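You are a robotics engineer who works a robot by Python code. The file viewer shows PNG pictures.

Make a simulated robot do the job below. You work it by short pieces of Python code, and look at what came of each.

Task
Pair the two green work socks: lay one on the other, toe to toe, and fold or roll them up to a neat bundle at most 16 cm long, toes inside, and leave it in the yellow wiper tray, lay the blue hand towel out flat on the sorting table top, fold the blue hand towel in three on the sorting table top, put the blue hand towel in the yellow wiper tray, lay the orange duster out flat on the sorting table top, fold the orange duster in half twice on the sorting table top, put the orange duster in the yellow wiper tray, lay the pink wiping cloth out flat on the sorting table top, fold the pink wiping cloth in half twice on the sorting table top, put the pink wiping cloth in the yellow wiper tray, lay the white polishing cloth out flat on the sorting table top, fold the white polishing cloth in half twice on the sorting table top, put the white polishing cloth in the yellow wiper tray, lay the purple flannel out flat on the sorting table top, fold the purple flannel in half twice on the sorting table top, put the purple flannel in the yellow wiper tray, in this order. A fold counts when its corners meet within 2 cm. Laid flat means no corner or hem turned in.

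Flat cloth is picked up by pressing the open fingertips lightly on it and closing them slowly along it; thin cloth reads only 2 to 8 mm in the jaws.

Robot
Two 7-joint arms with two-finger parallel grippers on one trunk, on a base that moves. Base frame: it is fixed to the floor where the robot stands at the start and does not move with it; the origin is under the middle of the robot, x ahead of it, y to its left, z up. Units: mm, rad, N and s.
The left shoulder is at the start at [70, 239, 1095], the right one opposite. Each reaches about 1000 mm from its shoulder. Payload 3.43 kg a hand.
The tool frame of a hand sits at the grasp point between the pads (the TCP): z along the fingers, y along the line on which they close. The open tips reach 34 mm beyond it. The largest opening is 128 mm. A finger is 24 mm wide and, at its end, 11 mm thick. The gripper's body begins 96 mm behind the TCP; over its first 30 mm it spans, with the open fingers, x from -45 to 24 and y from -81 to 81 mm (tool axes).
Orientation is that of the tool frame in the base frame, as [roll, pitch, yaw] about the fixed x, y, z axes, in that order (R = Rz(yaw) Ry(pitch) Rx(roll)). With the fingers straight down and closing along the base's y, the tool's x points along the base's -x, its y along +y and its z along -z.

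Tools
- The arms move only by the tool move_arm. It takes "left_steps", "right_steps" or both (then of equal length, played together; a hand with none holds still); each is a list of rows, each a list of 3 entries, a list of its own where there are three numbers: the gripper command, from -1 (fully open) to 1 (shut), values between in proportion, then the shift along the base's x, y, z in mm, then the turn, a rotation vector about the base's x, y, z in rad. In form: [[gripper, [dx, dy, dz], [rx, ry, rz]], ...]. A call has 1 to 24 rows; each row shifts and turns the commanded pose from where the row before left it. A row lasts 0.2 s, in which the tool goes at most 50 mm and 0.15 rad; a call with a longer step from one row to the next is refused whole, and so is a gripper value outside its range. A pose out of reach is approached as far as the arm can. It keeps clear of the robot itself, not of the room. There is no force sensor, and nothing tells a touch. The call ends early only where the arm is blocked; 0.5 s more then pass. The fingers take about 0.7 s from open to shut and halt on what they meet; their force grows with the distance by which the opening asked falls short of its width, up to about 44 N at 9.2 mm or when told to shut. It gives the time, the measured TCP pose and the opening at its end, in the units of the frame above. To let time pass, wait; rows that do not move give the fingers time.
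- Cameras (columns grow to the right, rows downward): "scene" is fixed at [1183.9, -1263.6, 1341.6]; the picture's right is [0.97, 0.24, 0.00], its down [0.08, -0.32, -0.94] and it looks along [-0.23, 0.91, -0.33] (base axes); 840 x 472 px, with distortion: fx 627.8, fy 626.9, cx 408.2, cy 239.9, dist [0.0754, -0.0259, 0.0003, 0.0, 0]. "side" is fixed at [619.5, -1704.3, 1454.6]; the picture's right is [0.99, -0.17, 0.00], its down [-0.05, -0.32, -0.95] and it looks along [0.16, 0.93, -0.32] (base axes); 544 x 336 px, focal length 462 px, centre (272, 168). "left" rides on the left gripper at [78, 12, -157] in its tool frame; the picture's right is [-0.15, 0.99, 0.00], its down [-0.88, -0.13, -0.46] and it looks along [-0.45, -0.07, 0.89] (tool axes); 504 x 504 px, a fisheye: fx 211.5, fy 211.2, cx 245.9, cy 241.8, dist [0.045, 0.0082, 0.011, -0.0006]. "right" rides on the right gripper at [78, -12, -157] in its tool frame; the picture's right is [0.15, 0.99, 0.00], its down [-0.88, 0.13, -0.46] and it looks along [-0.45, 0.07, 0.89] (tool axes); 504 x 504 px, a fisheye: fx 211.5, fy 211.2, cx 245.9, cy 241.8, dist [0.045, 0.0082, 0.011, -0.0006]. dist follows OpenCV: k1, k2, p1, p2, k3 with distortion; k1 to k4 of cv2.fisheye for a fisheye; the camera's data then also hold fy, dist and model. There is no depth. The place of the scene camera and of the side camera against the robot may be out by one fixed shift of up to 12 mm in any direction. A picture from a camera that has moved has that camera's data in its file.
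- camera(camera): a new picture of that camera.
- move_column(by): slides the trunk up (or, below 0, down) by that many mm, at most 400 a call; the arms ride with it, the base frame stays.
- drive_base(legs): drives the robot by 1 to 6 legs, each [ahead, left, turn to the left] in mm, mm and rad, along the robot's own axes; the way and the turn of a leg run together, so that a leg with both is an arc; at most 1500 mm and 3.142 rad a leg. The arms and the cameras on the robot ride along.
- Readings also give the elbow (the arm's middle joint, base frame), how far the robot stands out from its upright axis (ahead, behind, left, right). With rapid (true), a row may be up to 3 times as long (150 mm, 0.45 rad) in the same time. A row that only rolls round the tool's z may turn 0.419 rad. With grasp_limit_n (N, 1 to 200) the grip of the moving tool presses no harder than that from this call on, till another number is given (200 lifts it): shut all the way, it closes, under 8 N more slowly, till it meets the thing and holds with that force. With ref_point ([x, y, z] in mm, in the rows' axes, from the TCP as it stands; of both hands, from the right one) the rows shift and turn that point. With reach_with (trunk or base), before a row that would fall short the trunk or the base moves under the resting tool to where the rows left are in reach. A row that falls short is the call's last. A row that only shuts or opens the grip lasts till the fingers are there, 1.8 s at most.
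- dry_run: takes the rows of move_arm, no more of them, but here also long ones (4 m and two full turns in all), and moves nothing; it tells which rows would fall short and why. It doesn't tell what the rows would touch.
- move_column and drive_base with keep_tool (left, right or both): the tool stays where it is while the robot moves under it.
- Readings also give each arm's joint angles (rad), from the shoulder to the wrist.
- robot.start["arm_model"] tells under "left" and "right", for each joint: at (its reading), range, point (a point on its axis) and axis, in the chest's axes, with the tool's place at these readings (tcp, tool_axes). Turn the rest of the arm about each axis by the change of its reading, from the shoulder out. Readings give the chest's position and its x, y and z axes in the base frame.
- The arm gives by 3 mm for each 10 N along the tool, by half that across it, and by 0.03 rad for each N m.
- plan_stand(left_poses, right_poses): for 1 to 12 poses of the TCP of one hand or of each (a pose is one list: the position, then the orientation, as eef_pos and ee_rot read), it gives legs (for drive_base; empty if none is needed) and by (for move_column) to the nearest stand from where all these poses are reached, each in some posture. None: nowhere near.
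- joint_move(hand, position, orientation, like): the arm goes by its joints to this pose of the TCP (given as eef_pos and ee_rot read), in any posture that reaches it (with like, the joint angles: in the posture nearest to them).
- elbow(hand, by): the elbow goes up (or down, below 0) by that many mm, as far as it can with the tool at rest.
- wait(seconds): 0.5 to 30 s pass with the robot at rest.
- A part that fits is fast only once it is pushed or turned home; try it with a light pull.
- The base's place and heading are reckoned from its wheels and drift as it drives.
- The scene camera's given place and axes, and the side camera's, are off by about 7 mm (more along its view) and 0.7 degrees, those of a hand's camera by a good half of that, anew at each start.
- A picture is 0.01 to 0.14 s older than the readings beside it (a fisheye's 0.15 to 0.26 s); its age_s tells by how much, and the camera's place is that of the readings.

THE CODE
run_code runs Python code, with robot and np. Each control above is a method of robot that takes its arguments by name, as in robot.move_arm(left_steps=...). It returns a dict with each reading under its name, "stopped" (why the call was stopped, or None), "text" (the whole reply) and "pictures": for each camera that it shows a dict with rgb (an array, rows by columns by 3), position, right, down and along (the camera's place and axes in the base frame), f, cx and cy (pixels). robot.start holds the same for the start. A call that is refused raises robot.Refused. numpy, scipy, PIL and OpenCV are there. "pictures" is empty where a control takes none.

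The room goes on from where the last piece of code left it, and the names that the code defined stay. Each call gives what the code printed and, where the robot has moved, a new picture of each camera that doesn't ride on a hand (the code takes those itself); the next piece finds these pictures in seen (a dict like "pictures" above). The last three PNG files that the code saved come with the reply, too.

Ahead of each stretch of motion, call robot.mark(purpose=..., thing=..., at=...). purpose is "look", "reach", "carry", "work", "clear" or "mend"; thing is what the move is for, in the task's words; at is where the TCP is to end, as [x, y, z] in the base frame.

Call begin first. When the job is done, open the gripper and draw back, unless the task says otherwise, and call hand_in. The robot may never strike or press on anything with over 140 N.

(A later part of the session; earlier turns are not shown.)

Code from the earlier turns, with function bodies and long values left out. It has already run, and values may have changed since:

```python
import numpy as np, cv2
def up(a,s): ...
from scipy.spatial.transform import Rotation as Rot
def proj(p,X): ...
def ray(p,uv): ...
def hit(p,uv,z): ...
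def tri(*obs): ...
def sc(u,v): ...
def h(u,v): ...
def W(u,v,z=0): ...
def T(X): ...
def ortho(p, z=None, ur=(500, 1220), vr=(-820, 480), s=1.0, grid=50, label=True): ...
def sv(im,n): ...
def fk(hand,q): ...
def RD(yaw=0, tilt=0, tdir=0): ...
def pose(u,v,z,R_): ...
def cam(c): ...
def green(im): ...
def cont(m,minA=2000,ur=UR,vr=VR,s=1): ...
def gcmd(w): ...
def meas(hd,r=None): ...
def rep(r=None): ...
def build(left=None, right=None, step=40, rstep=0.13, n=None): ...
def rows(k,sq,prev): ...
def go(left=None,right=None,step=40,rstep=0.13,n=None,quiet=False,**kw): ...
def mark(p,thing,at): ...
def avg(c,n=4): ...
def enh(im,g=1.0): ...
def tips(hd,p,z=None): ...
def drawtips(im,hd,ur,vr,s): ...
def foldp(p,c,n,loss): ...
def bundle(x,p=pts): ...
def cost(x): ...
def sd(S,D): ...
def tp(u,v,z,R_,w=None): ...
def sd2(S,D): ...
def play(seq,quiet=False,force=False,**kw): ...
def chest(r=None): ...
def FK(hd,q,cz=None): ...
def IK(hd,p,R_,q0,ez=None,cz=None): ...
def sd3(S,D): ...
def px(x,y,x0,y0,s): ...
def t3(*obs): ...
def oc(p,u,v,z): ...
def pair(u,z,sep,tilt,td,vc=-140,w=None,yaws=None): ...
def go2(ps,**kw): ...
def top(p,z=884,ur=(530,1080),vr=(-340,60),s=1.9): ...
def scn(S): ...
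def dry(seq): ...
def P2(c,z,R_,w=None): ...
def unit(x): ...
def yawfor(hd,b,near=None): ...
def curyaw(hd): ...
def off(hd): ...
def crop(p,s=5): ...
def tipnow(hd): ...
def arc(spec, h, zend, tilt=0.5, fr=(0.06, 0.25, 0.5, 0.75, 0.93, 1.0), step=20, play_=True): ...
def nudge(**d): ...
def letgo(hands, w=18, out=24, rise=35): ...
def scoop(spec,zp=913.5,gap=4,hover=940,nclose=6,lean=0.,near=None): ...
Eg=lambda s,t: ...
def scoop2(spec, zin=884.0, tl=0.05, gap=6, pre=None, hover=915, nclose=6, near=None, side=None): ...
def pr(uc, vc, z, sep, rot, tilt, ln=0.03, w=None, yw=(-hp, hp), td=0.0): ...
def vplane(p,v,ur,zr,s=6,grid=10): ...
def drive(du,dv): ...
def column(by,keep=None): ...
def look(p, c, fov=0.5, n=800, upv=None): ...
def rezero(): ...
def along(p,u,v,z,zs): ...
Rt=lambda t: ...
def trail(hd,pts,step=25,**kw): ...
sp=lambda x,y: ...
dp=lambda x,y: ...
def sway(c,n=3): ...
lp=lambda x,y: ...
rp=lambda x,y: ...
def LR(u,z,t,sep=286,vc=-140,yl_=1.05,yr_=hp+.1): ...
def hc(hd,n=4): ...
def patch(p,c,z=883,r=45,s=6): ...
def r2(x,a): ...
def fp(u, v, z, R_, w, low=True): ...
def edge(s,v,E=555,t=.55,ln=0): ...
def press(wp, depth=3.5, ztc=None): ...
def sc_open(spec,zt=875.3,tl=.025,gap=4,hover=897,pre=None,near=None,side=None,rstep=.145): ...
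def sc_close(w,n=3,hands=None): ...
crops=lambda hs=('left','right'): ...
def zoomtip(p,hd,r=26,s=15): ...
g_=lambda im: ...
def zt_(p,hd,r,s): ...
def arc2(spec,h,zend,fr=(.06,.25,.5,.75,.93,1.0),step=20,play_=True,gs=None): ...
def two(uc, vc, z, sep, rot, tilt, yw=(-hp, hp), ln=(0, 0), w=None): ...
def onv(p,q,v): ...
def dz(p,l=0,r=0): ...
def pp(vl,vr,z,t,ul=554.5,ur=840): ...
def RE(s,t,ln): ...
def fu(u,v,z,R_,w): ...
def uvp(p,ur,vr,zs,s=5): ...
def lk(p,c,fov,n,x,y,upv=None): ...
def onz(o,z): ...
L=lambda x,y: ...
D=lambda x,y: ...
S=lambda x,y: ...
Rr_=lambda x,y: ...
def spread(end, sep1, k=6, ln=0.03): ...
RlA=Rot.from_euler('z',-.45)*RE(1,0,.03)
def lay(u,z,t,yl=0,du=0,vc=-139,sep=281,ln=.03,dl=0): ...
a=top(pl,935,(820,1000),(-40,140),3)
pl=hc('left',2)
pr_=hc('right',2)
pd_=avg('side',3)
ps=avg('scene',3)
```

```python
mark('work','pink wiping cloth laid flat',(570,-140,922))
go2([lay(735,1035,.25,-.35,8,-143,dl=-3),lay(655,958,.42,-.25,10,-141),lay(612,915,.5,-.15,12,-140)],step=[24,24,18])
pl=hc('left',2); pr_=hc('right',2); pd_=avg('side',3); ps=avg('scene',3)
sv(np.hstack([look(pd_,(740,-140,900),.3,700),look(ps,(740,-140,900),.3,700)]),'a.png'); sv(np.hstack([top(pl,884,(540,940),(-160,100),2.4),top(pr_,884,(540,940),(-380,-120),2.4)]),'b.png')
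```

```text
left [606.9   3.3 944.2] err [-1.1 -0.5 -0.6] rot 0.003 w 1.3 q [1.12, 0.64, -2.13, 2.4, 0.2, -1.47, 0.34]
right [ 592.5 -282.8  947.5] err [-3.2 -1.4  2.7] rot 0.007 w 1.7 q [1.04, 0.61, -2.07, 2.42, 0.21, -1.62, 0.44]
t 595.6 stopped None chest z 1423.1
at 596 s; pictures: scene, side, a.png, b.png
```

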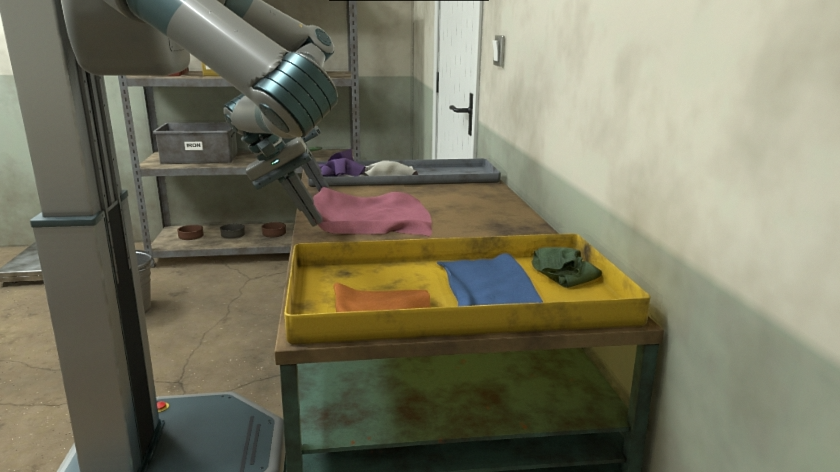

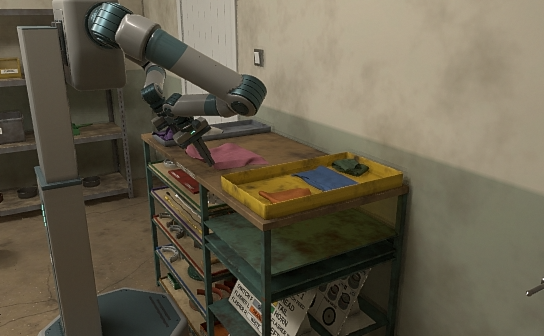

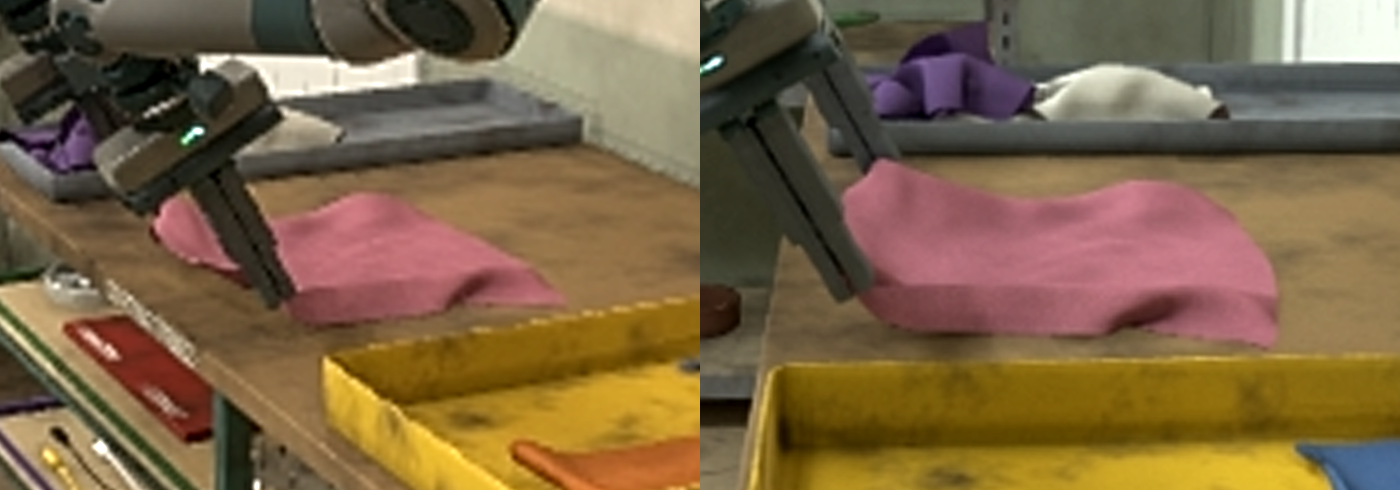

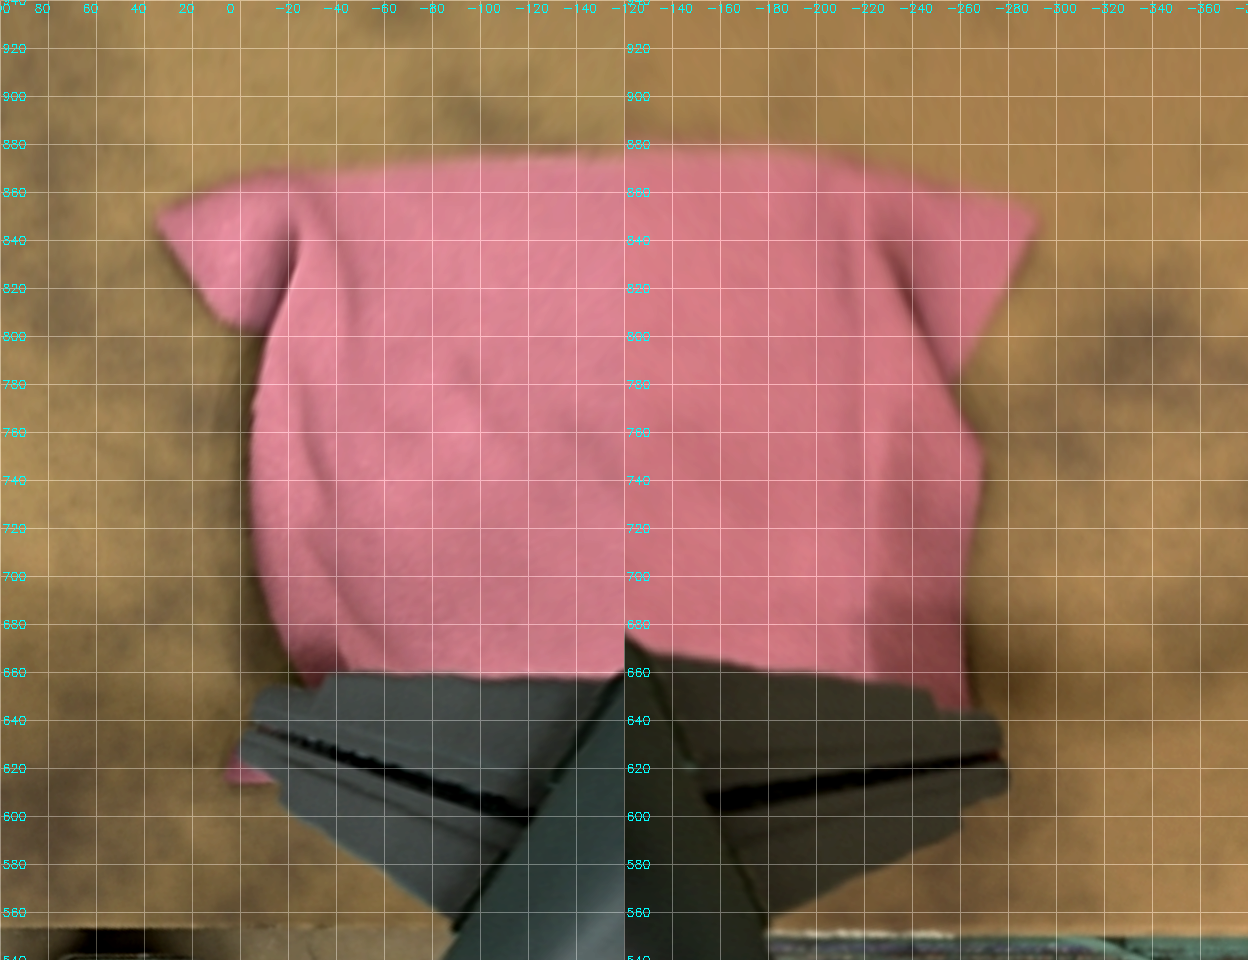

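```python
mark('mend','pink wiping cloth left corner',(550,-30,925))
go(left=[tp(592,-18,900,RE(1,.5,.03)),tp(569,-30,893,RE(1,.5,.03))],right=[tp(590,-298,904,RE(-1,.5,.03)),tp(568,-310,900,RE(-1,.5,.03))],step=[14,12],quiet=True)
letgo(['left'],w=40,out=16,rise=22)
pl=hc('left',3); pr_=hc('right',2); pd_=avg('side',3); ps=avg('scene',3)
sv(np.hstack([top(pl,884,(500,900),(-180,80),2.4),top(pr_,884,(500,900),(-400,-140),2.4)]),'b.png')
sv(np.hstack([look(pl,(560,-10,884),.7,700),look(pd_,(580,-30,890),.14,700)]),'a.png'); rep()
```

```text
left [543.2 -27.9 956.9] err [-1.5 -0.3  1.4] rot 0.005 w 40.4 q [0.96, 0.48, -2.08, 2.48, 0.18, -1.83, 0.52]
right [ 549.1 -313.5  932.8] err [-2.6 -2.6  3. ] rot 0.007 w 1.7 q [0.96, 0.68, -2.14, 2.46, 0.06, -1.64, 0.45]
t 599.3 stopped None chest z 1423.2
at 599 s; pictures: scene, side, b.png, a.png
```

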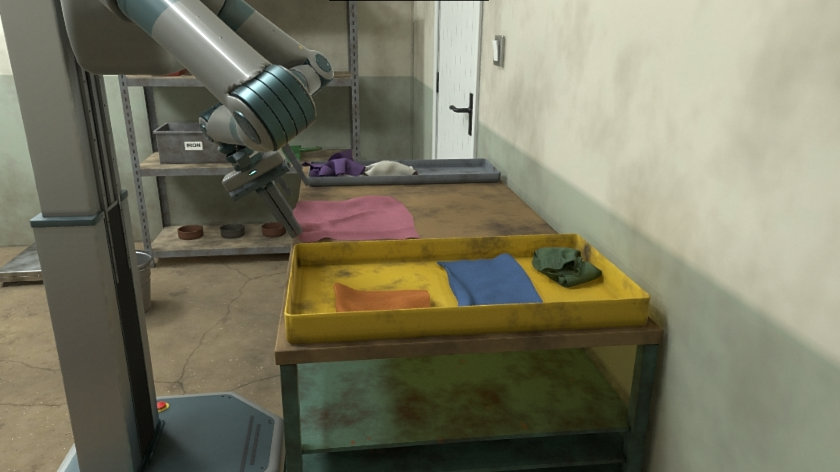

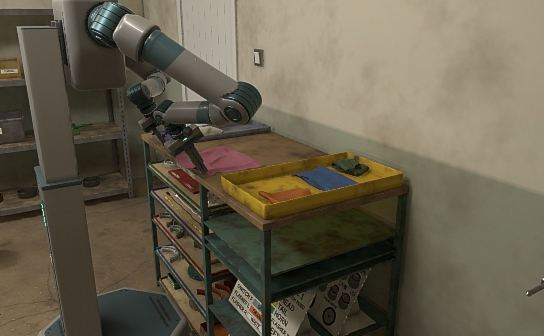

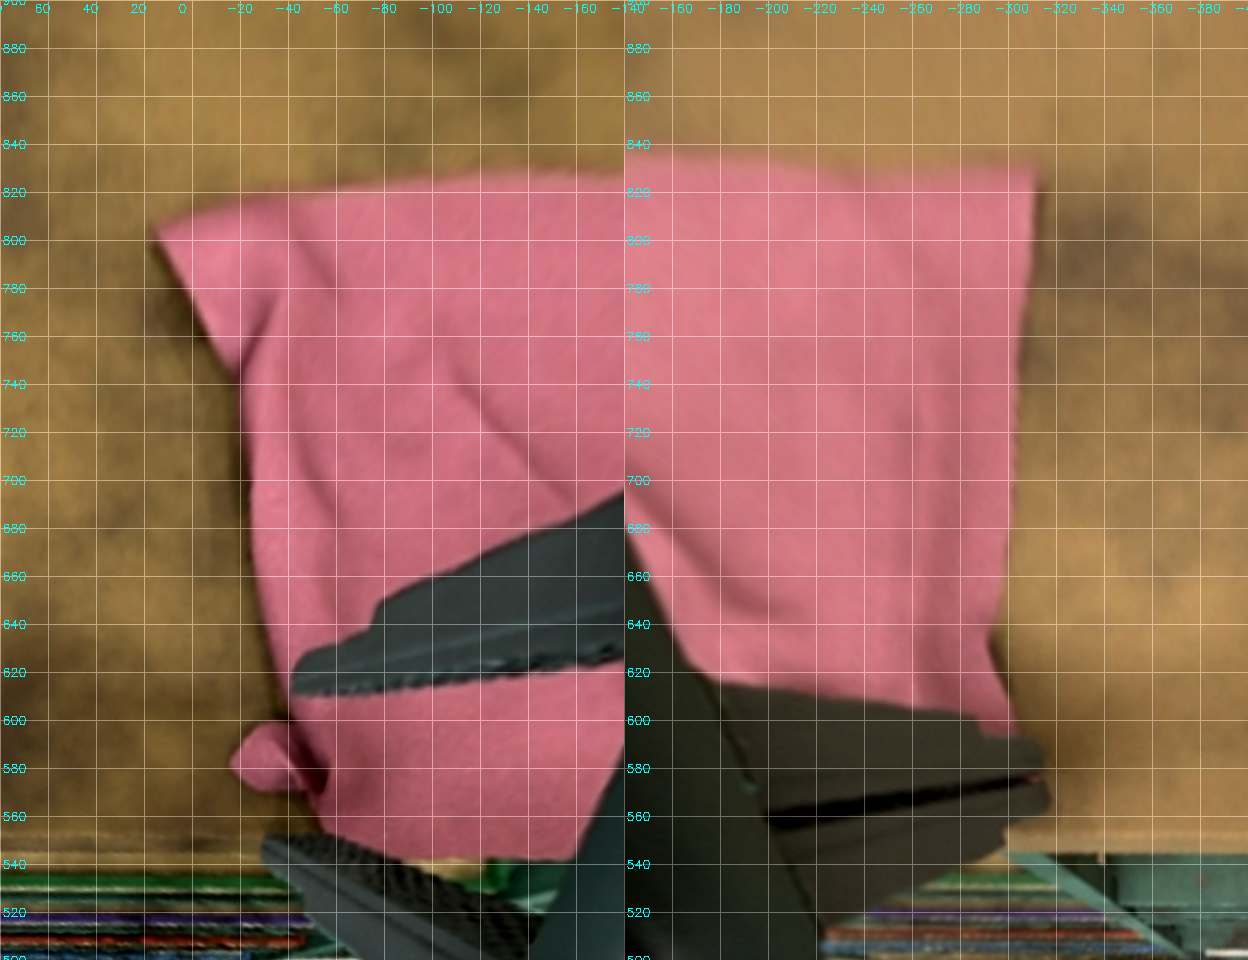

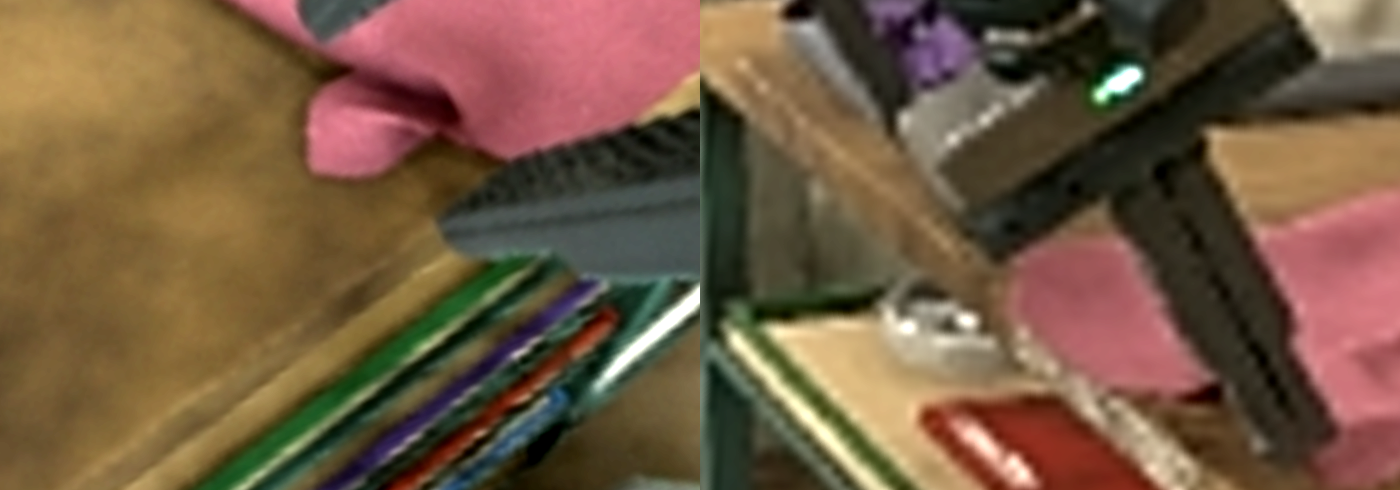

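```python
Rv=RE(1,.0,.0)
go(left=[tp(575,-24,915,RE(1,.2,0),44),tp(583,-22,902,Rv,44)],step=14,rstep=.14,quiet=True)
pl=hc('left',3); sv(patch(pl,(583,-25),888),'a.png'); rep()
sv(crop(pl),'b.png')
```

```text
left [581.6 -20.4 935.3] err [-1.4  1.6 -0.7] rot 0.006 w 44.4 q [1.13, 0.57, -1.89, 2.22, 0.92, -1.39, 0.21]
right [ 549.3 -313.3  932.7] err [-2.4 -2.4  2.9] rot 0.007 w 1.7 q [0.96, 0.68, -2.14, 2.46, 0.06, -1.64, 0.45]
t 600.8 stopped None chest z 1424.3
at 601 s; pictures: scene, side, a.png, b.png
```

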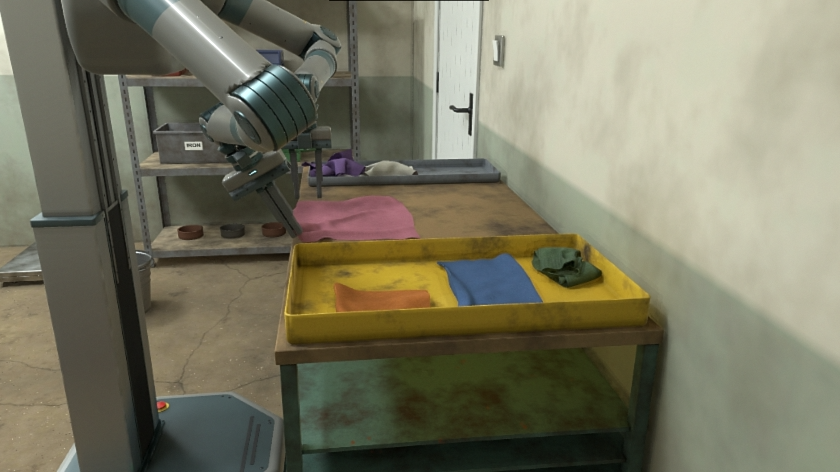

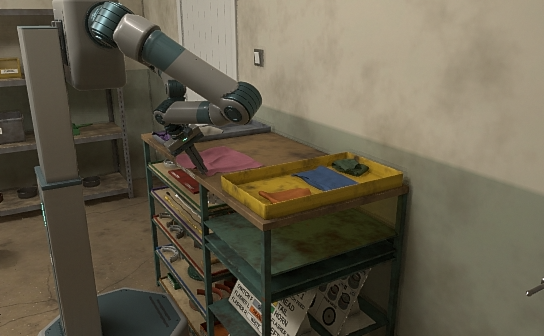

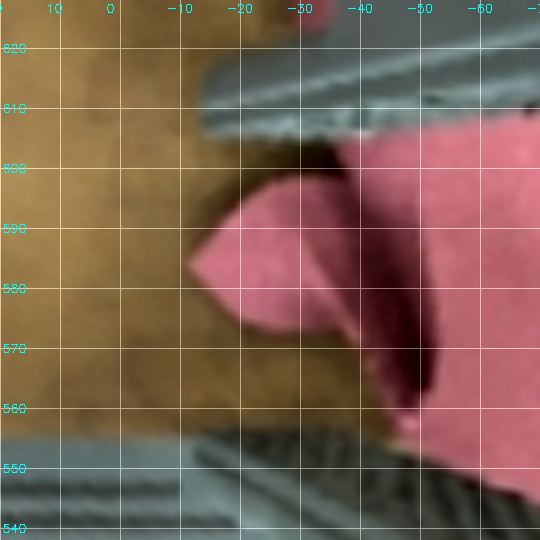

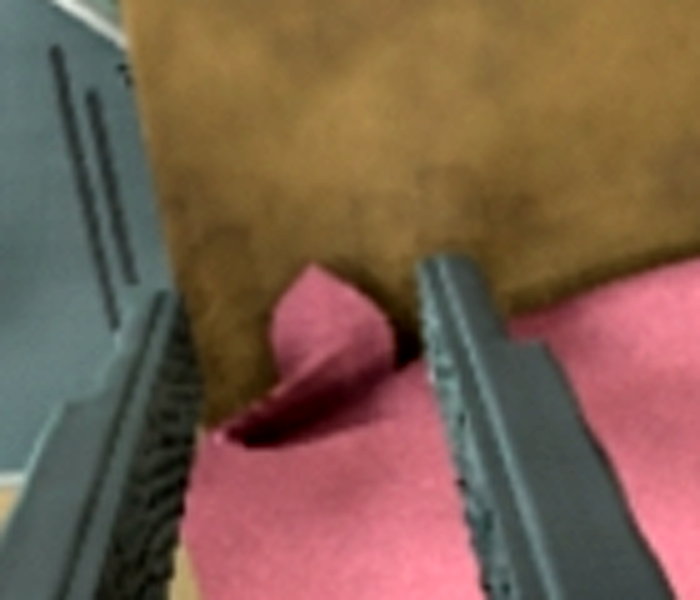

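```python
go(left=[tp(586.5,-23.5,890,Rv,38),tp(586.5,-23.5,879.5,Rv,36)],step=8,quiet=True)
a=crop(cam('left')); print(meas('left')[0])
go(left=[tp(586.5,-23.5,879.5,Rv,0)],n=[4])
sv(np.hstack([a,crop(avg('left',2))]),'b.png')
```

```text
[586.17167464 -21.26165202 914.5       ]
left [586.4 -21.3 914.5] err [-0.1  2.2  1. ] rot 0.004 w 1.8 q [1.1, 0.56, -1.9, 2.16, 0.9, -1.36, 0.18]
right [ 549.  -313.4  932.8] err [-2.7 -2.5  3. ] rot 0.007 w 1.7 q [0.96, 0.68, -2.14, 2.46, 0.06, -1.64, 0.45]
t 613.1 stopped None chest z 1424.3
at 613 s; pictures: scene, side, b.png
```

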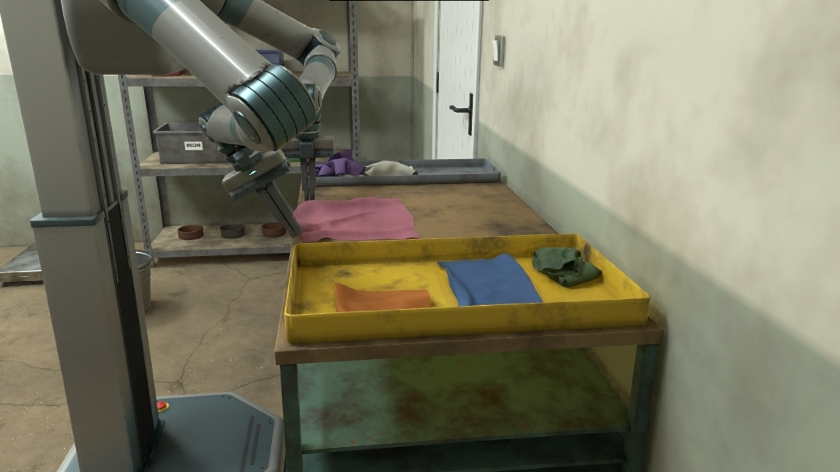

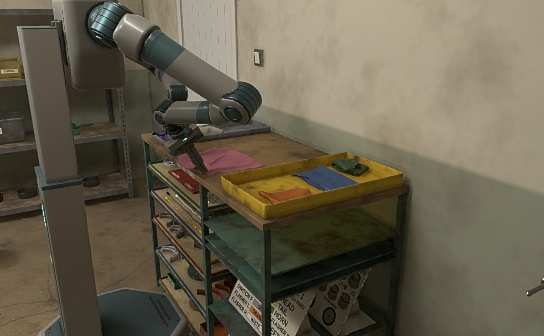

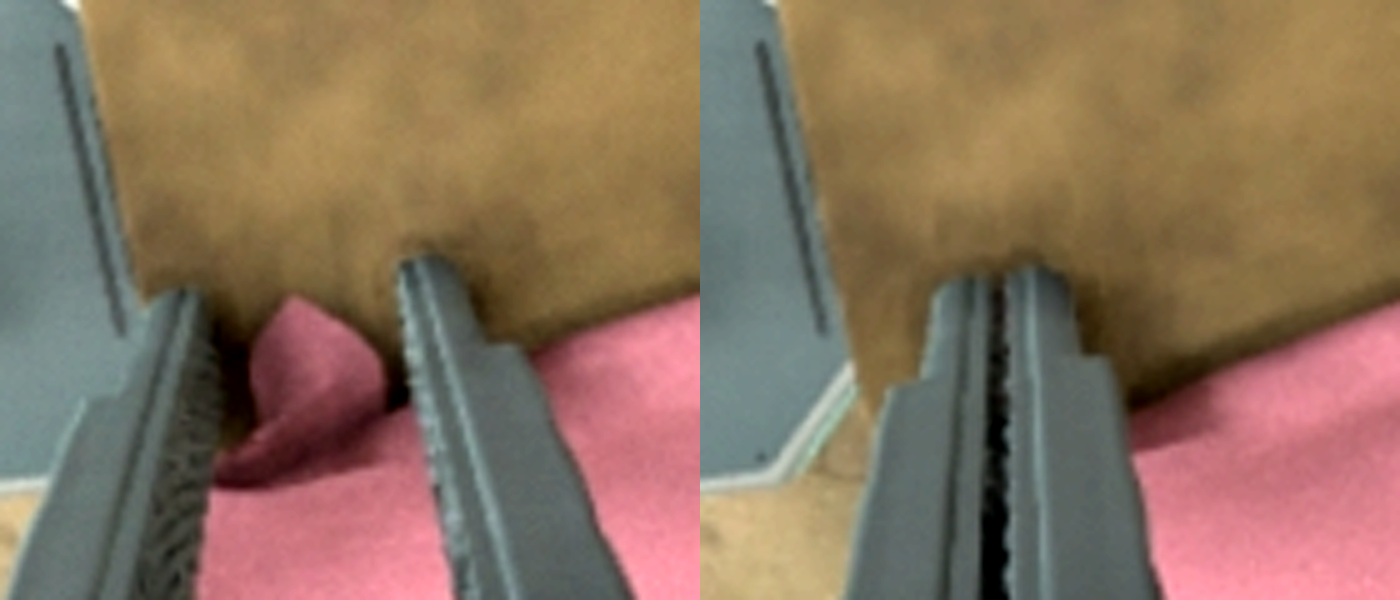

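```python
mark('work','pink wiping cloth spread',(900,-145,1265))
go(left=[tp(590,-22,905,Rv)],right=[tp(580,-310,912,RE(-1,.45,.03))],step=12,quiet=True)
go2([lay(630,975,.25,0,3,-160,290),lay(725,1095,.12,0,0,-152,291),lay(830,1195,0,0,0,-147,292),lay(890,1232,0,0,0,-145,293),lay(900,1232,0,0,0,-145,293)],step=[24,34,34,22,6])
pl=hc('left',2); pr_=hc('right',2); pd_=avg('side',3); ps=avg('scene',3)
sv(np.hstack([look(pd_,(905,-140,1080),.36,800),look(ps,(905,-140,1080),.42,800)[:,200:600]]),'a.png'); sv(np.hstack([enh(up(pl['rgb'][130:270,175:315],5)),enh(up(pr_['rgb'][130:270,175:315],5))]),'b.png')
```

```text
left [ 899.2    4.  1265.6] err [-0.8  1.4 -0.4] rot 0.006 w 1.8 q [1.69, 0.48, -1.56, 1.44, 1.68, -1.62, -0.6]
right [ 898.9 -293.8 1268.7] err [-1.1 -1.3  2.7] rot 0.005 w 1.7 q [1.76, 0.49, -1.66, 1.44, 1.75, -1.56, -0.63]
t 619.0 stopped None chest z 1425.2
at 619 s; pictures: scene, side, a.png, b.png
```

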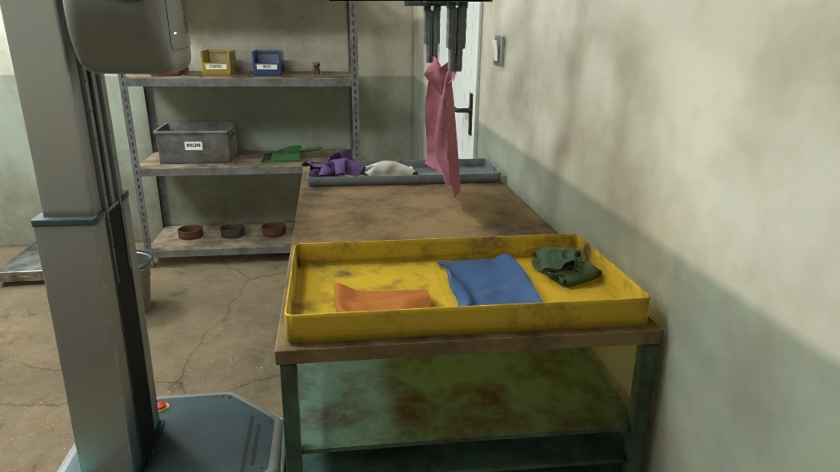

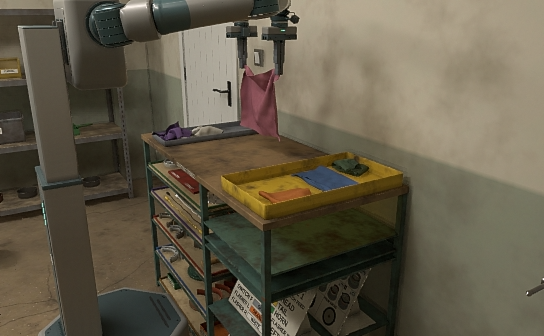

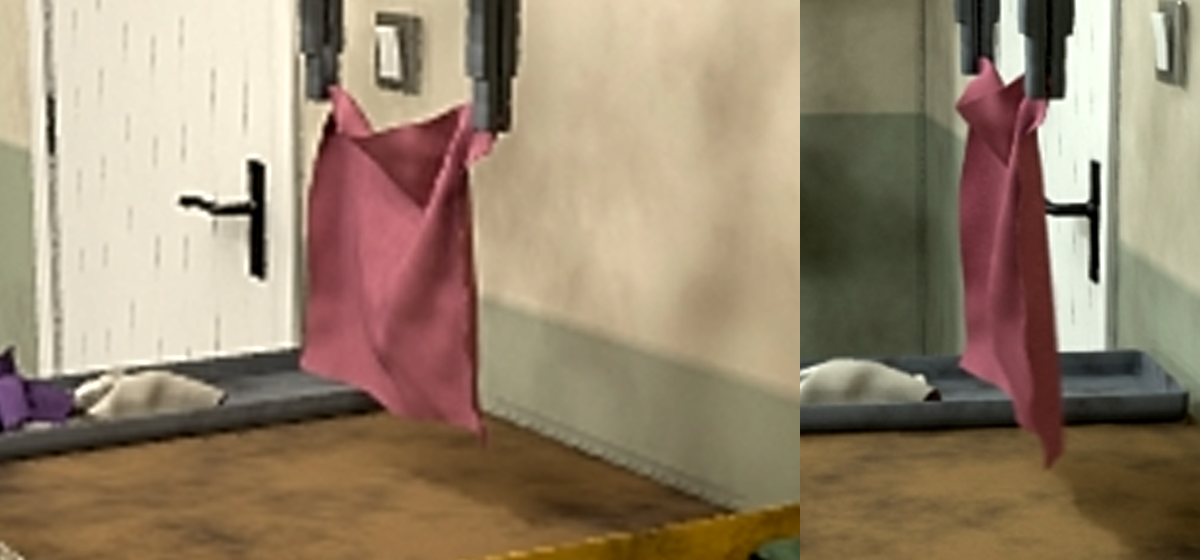

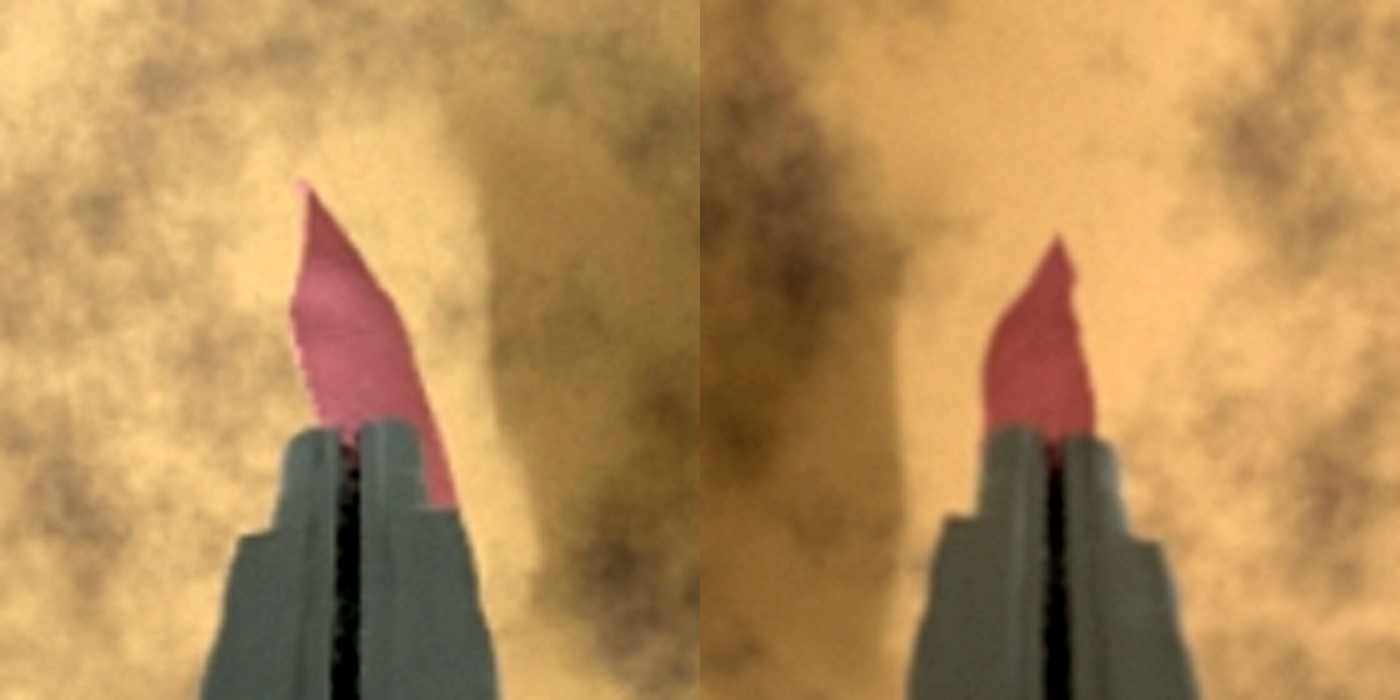

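```python
go2([lay(900,1228,0,0,0,-145,309)],n=[3],quiet=True)
pl=hc('left',2); pr_=hc('right',2); pd_=avg('side',3); ps=avg('scene',3)
sv(np.hstack([look(pd_,(905,-140,1080),.36,800),look(ps,(905,-140,1080),.42,800)[:,200:600]]),'a.png'); rep()
```

```text
left [ 898.    10.2 1260.9] err [-2.  -0.3 -1.1] rot 0.006 w 1.8 q [1.69, 0.49, -1.56, 1.45, 1.67, -1.62, -0.61]
right [ 899.3 -301.1 1264.2] err [-0.7 -0.6  2.2] rot 0.004 w 1.7 q [1.75, 0.51, -1.66, 1.44, 1.74, -1.56, -0.64]
t 621.4 stopped None chest z 1425.2
at 622 s; pictures: scene, side, a.png
```

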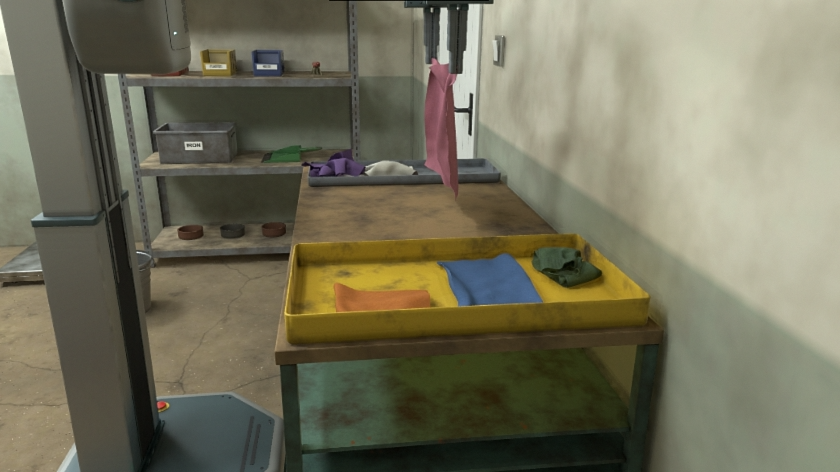

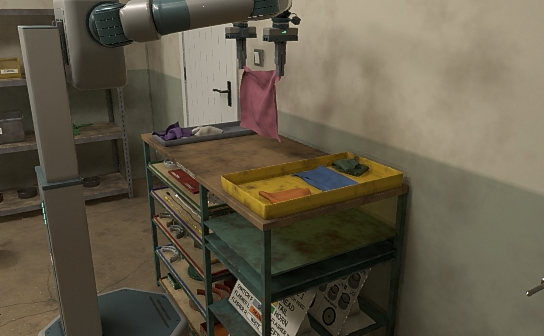

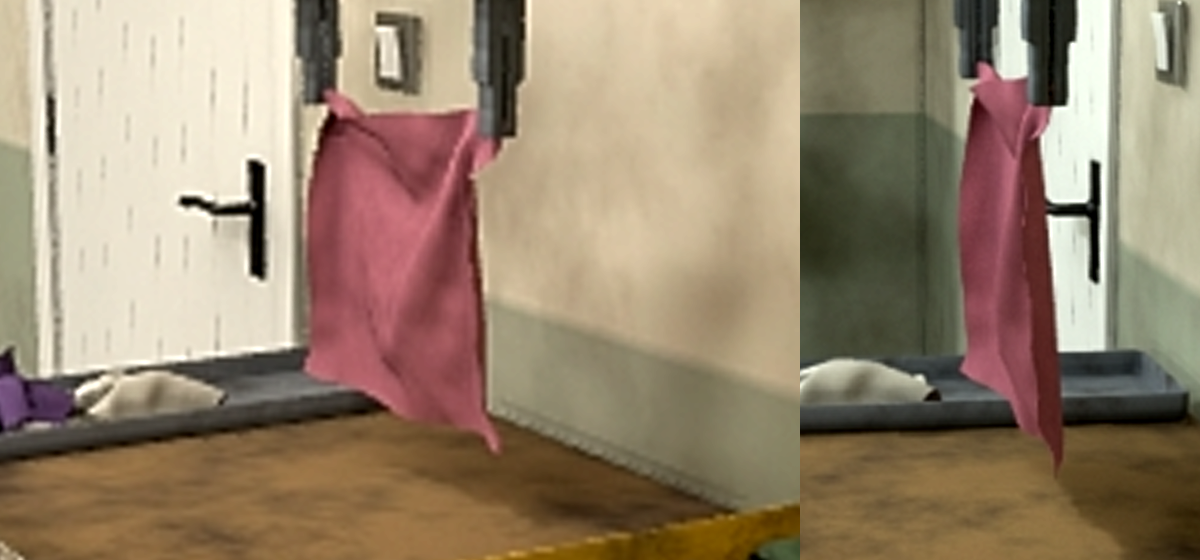

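```python
go2([lay(900,1222,0,0,0,-145,315,ln=-.25)],n=[3],quiet=True)
pl=hc('left',2); pr_=hc('right',2); pd_=avg('side',3); ps=avg('scene',3)
sv(np.hstack([look(pd_,(905,-140,1080),.36,800),look(ps,(905,-140,1080),.42,800)[:,200:600]]),'a.png'); rep()
sv(np.hstack([enh(up(pl['rgb'][170:310,175:315],5)),enh(up(pr_['rgb'][170:310,175:315],5))]),'b.png')
```

```text
left [ 898.     5.8 1255.6] err [-2.   1.7  0.7] rot 0.006 w 1.8 q [1.73, 0.36, -1.66, 1.39, 1.58, -1.77, -0.55]
right [ 899.2 -294.8 1257.8] err [-0.8 -0.7  2.9] rot 0.007 w 1.7 q [1.79, 0.36, -1.76, 1.4, 1.65, -1.7, -0.57]
t 622.9 stopped None chest z 1425.2
at 623 s; pictures: scene, side, a.png, b.png
```

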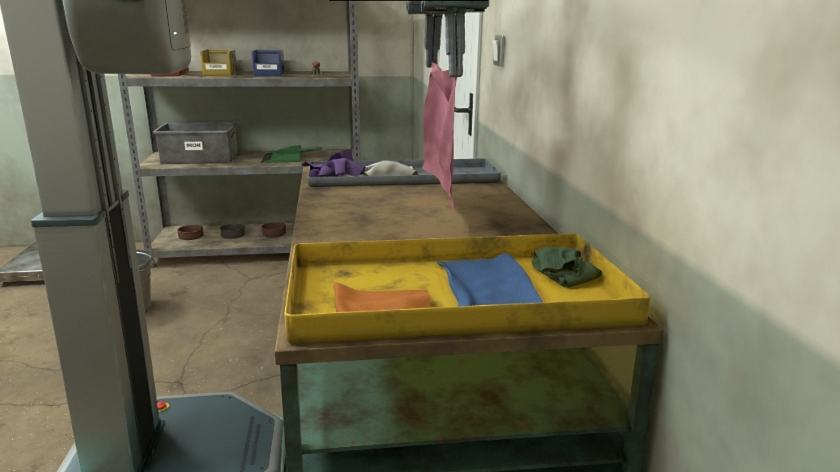

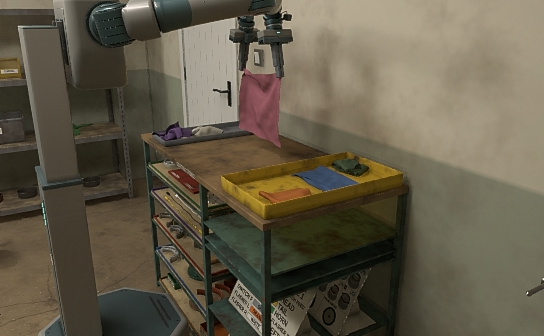

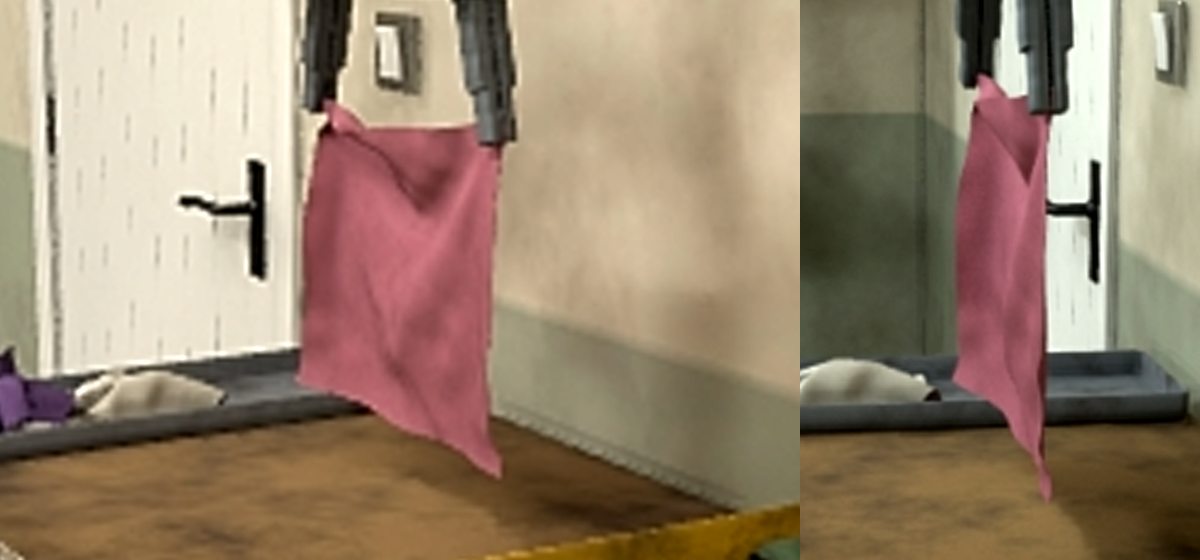

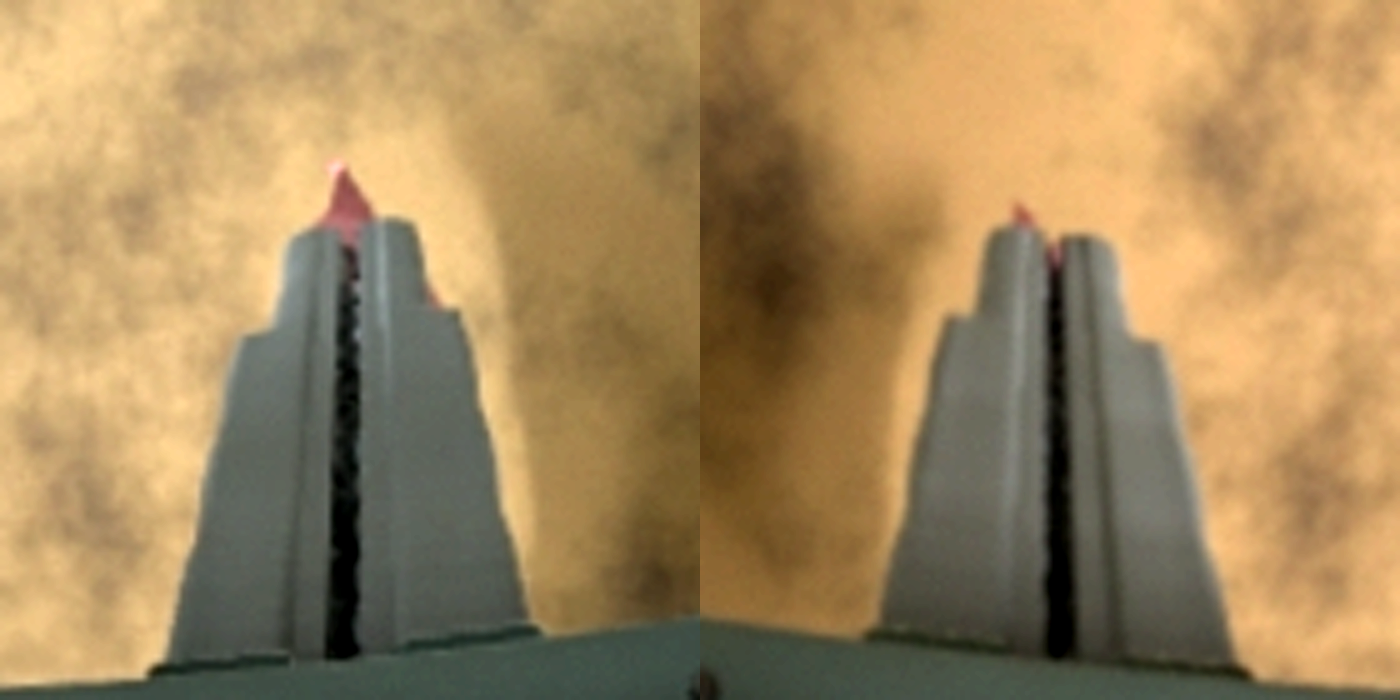

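```python
S=lambda x,y:lk(ps,(905,-140,1080),.42,800,x-600,y)
print(onv(*S(1045,500),-305),onv(*S(955,382),15),onv(*S(1045,115),-302))
mark('work','pink wiping cloth laid flat',(560,-145,922))
L_=lambda u,z,t,du=0,ln=-.25:lay(u,z,t,0,du,-145,318,ln=ln)
go2([L_(896,1212,0),L_(872,1186,0),L_(822,1143,.08),L_(732,1056,.25,-3),L_(650,970,.4,-6,-.22),L_(602,915,.48,-10,-.2),L_(582,895,.5,-12,-.2)],step=[8,18,22,24,24,18,12])
pl=hc('left',2); pr_=hc('right',2); pd_=avg('side',3); ps=avg('scene',3)
sv(np.hstack([look(pd_,(740,-140,900),.3,700),look(ps,(740,-140,900),.3,700)]),'a.png'); sv(np.hstack([top(pl,884,(520,940),(-160,100),2.3),top(pr_,884,(520,940),(-380,-120),2.3)]),'b.png')
```

```text
[ 909.3 -305.   946.4] [892.6  15.  961.6] [ 908.7 -302.  1224.8]
left [552.5   8.9 923.8] err [-1.2  0.8 -0.4] rot 0.002 w 1.8 q [1.06, 0.38, -2.25, 2.37, 0.33, -1.87, 0.6]
right [ 565.  -298.5  926.1] err [-0.7 -0.4  1.9] rot 0.007 w 1.7 q [1.14, 0.39, -2.31, 2.37, 0.35, -1.8, 0.64]
t 630.1 stopped None chest z 1423.1
at 630 s; pictures: scene, side, a.png, b.png
```

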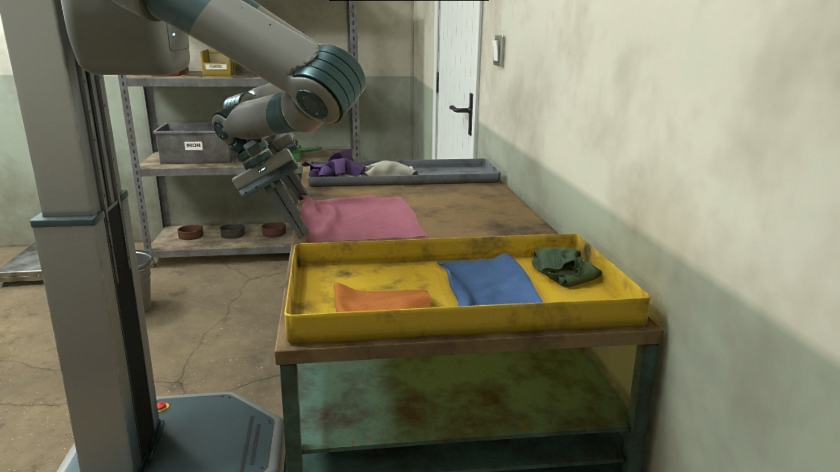

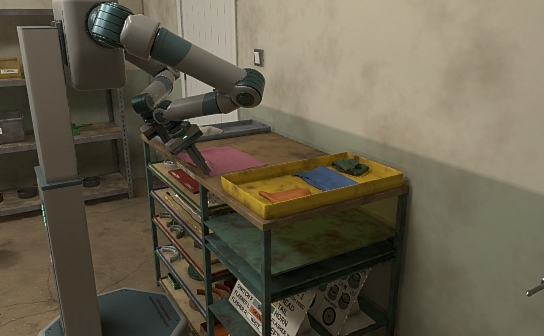

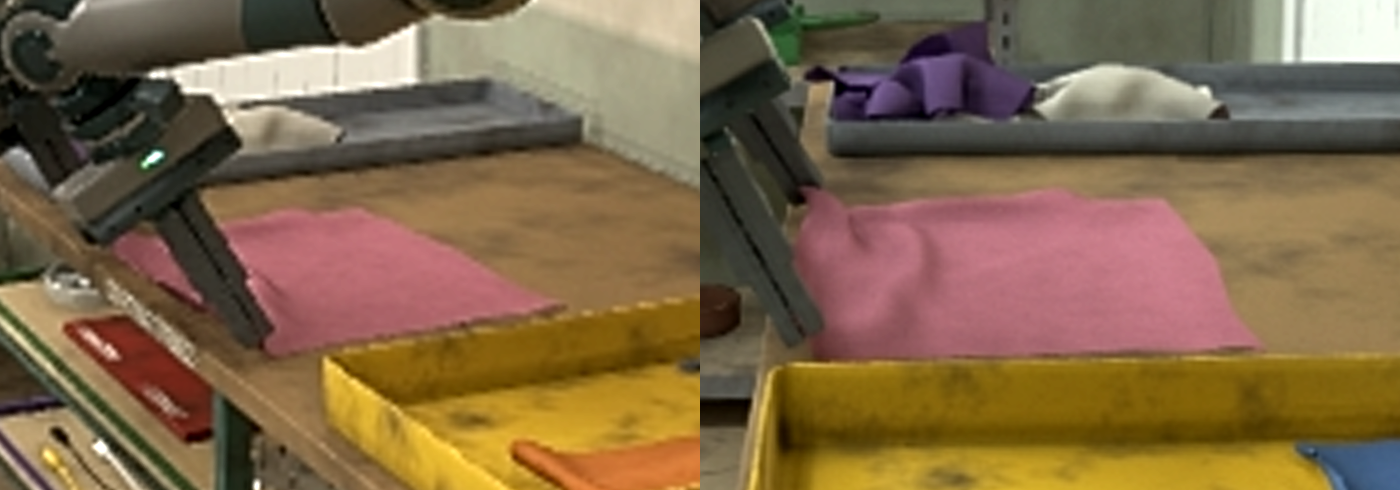

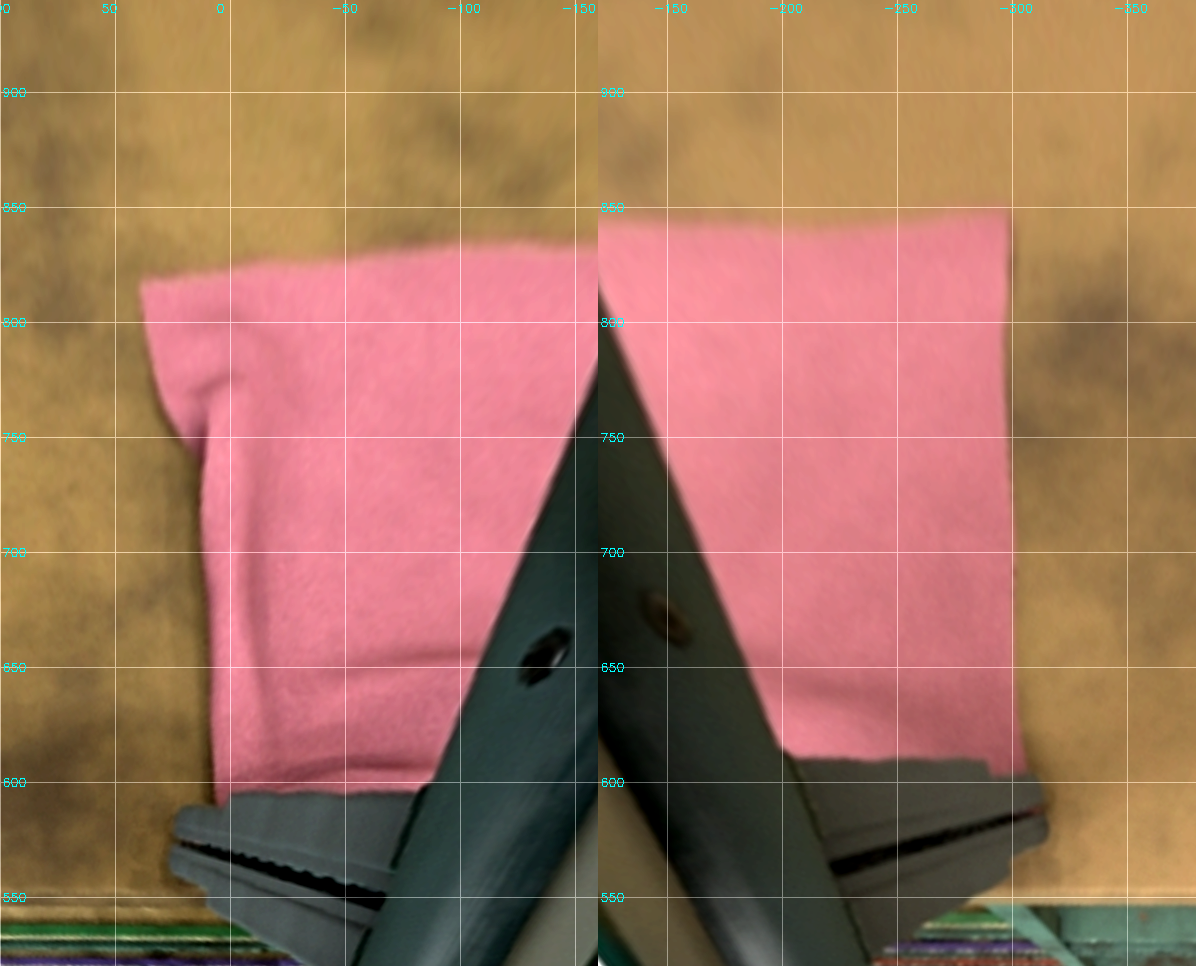

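```python
mark('clear','pink wiping cloth',(535,-145,960))
go(left=[tp(572,22,897,RE(1,.5,-.05))],right=[tp(581,-296,893,RE(-1,.5,-.05))],n=[3],quiet=True)
letgo(['left','right'],w=30,out=24,rise=24)
pl=hc('left',3); pr_=hc('right',3); pd_=avg('side',3); ps=avg('scene',3)
sv(np.hstack([look(pd_,(740,-140,900),.3,700),look(ps,(740,-140,900),.3,700)]),'a.png'); sv(np.hstack([top(pl,884,(520,900),(-160,100),2.4),top(pr_,884,(520,900),(-380,-120),2.4)]),'b.png')
sv(look(pl,(640,10,884),1.,1000),'c.png')
```

```text
Traceback (most recent call last):
  File "code198", line 3, in <module>
    letgo(['left','right'],w=30,out=24,rise=24)
    ~~~~~^^^^^^^^^^^^^^^^^^^^^^^^^^^^^^^^^^^^^^
  File "code69", line 11, in letgo
    go(**wp,step=[10,12,20],n=[2,0,0],quiet=True)
    ~~^^^^^^^^^^^^^^^^^^^^^^^^^^^^^^^^^^^^^^^^^^^
  File "code6", line 71, in go
    def go(left=None,right=None,step=40,rstep=0.13,n=None,quiet=False,**kw): return play(build(left,right,step,rstep,n),quiet,**kw)
                                                                                    ~~~~^^^^^^^^^^^^^^^^^^^^^^^^^^^^^^^^^^^^^^^^^^^
  File "code34", line 6, in play
    if 'every row is in reach' not in t: raise RuntimeError('dry: '+t)
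                                         ^^^^^^^^^^^^^^^^^^^^^^^^^^^^^
RuntimeError: dry: left hand would fall short: row 7 (row 7: joint 4 at its end (1 is at the shoulder); short by 4.0 mm and 0.0 rad; the last pose is in reach with the trunk moved by -550.0 mm; with reach_with the robot looks for a place from which the rows are in reach)
at 631 s; pictures: scene, side
```

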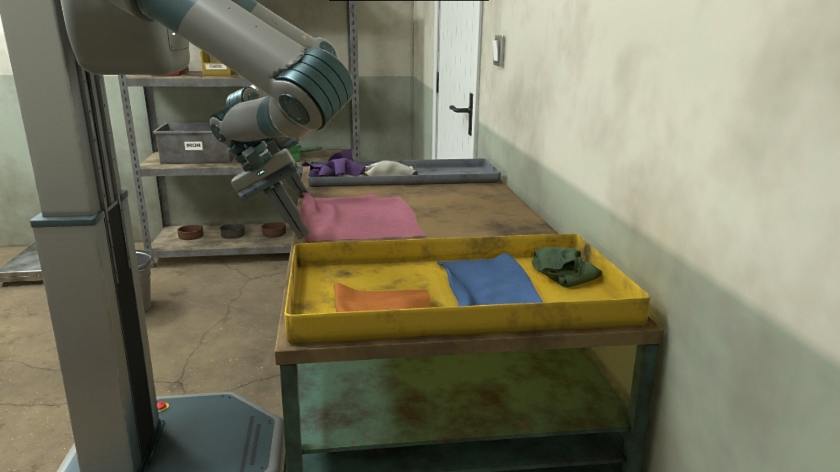

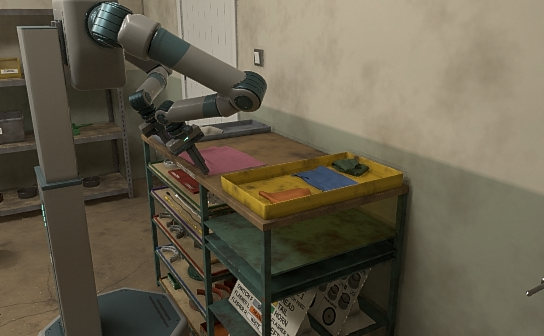

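```python
letgo(['left'],w=34,out=18,rise=12)
pl=hc('left',3); pd_=avg('side',3); ps=avg('scene',3)
sv(np.hstack([look(pd_,(740,-140,900),.3,700),look(ps,(740,-140,900),.3,700)]),'a.png'); sv(top(pl,884,(520,900),(-160,100),2.4),'b.png')
sv(look(pl,(640,10,884),1.,1000),'c.png')
```

```text
at 633 s; pictures: scene, side, a.png, b.png, c.png
```

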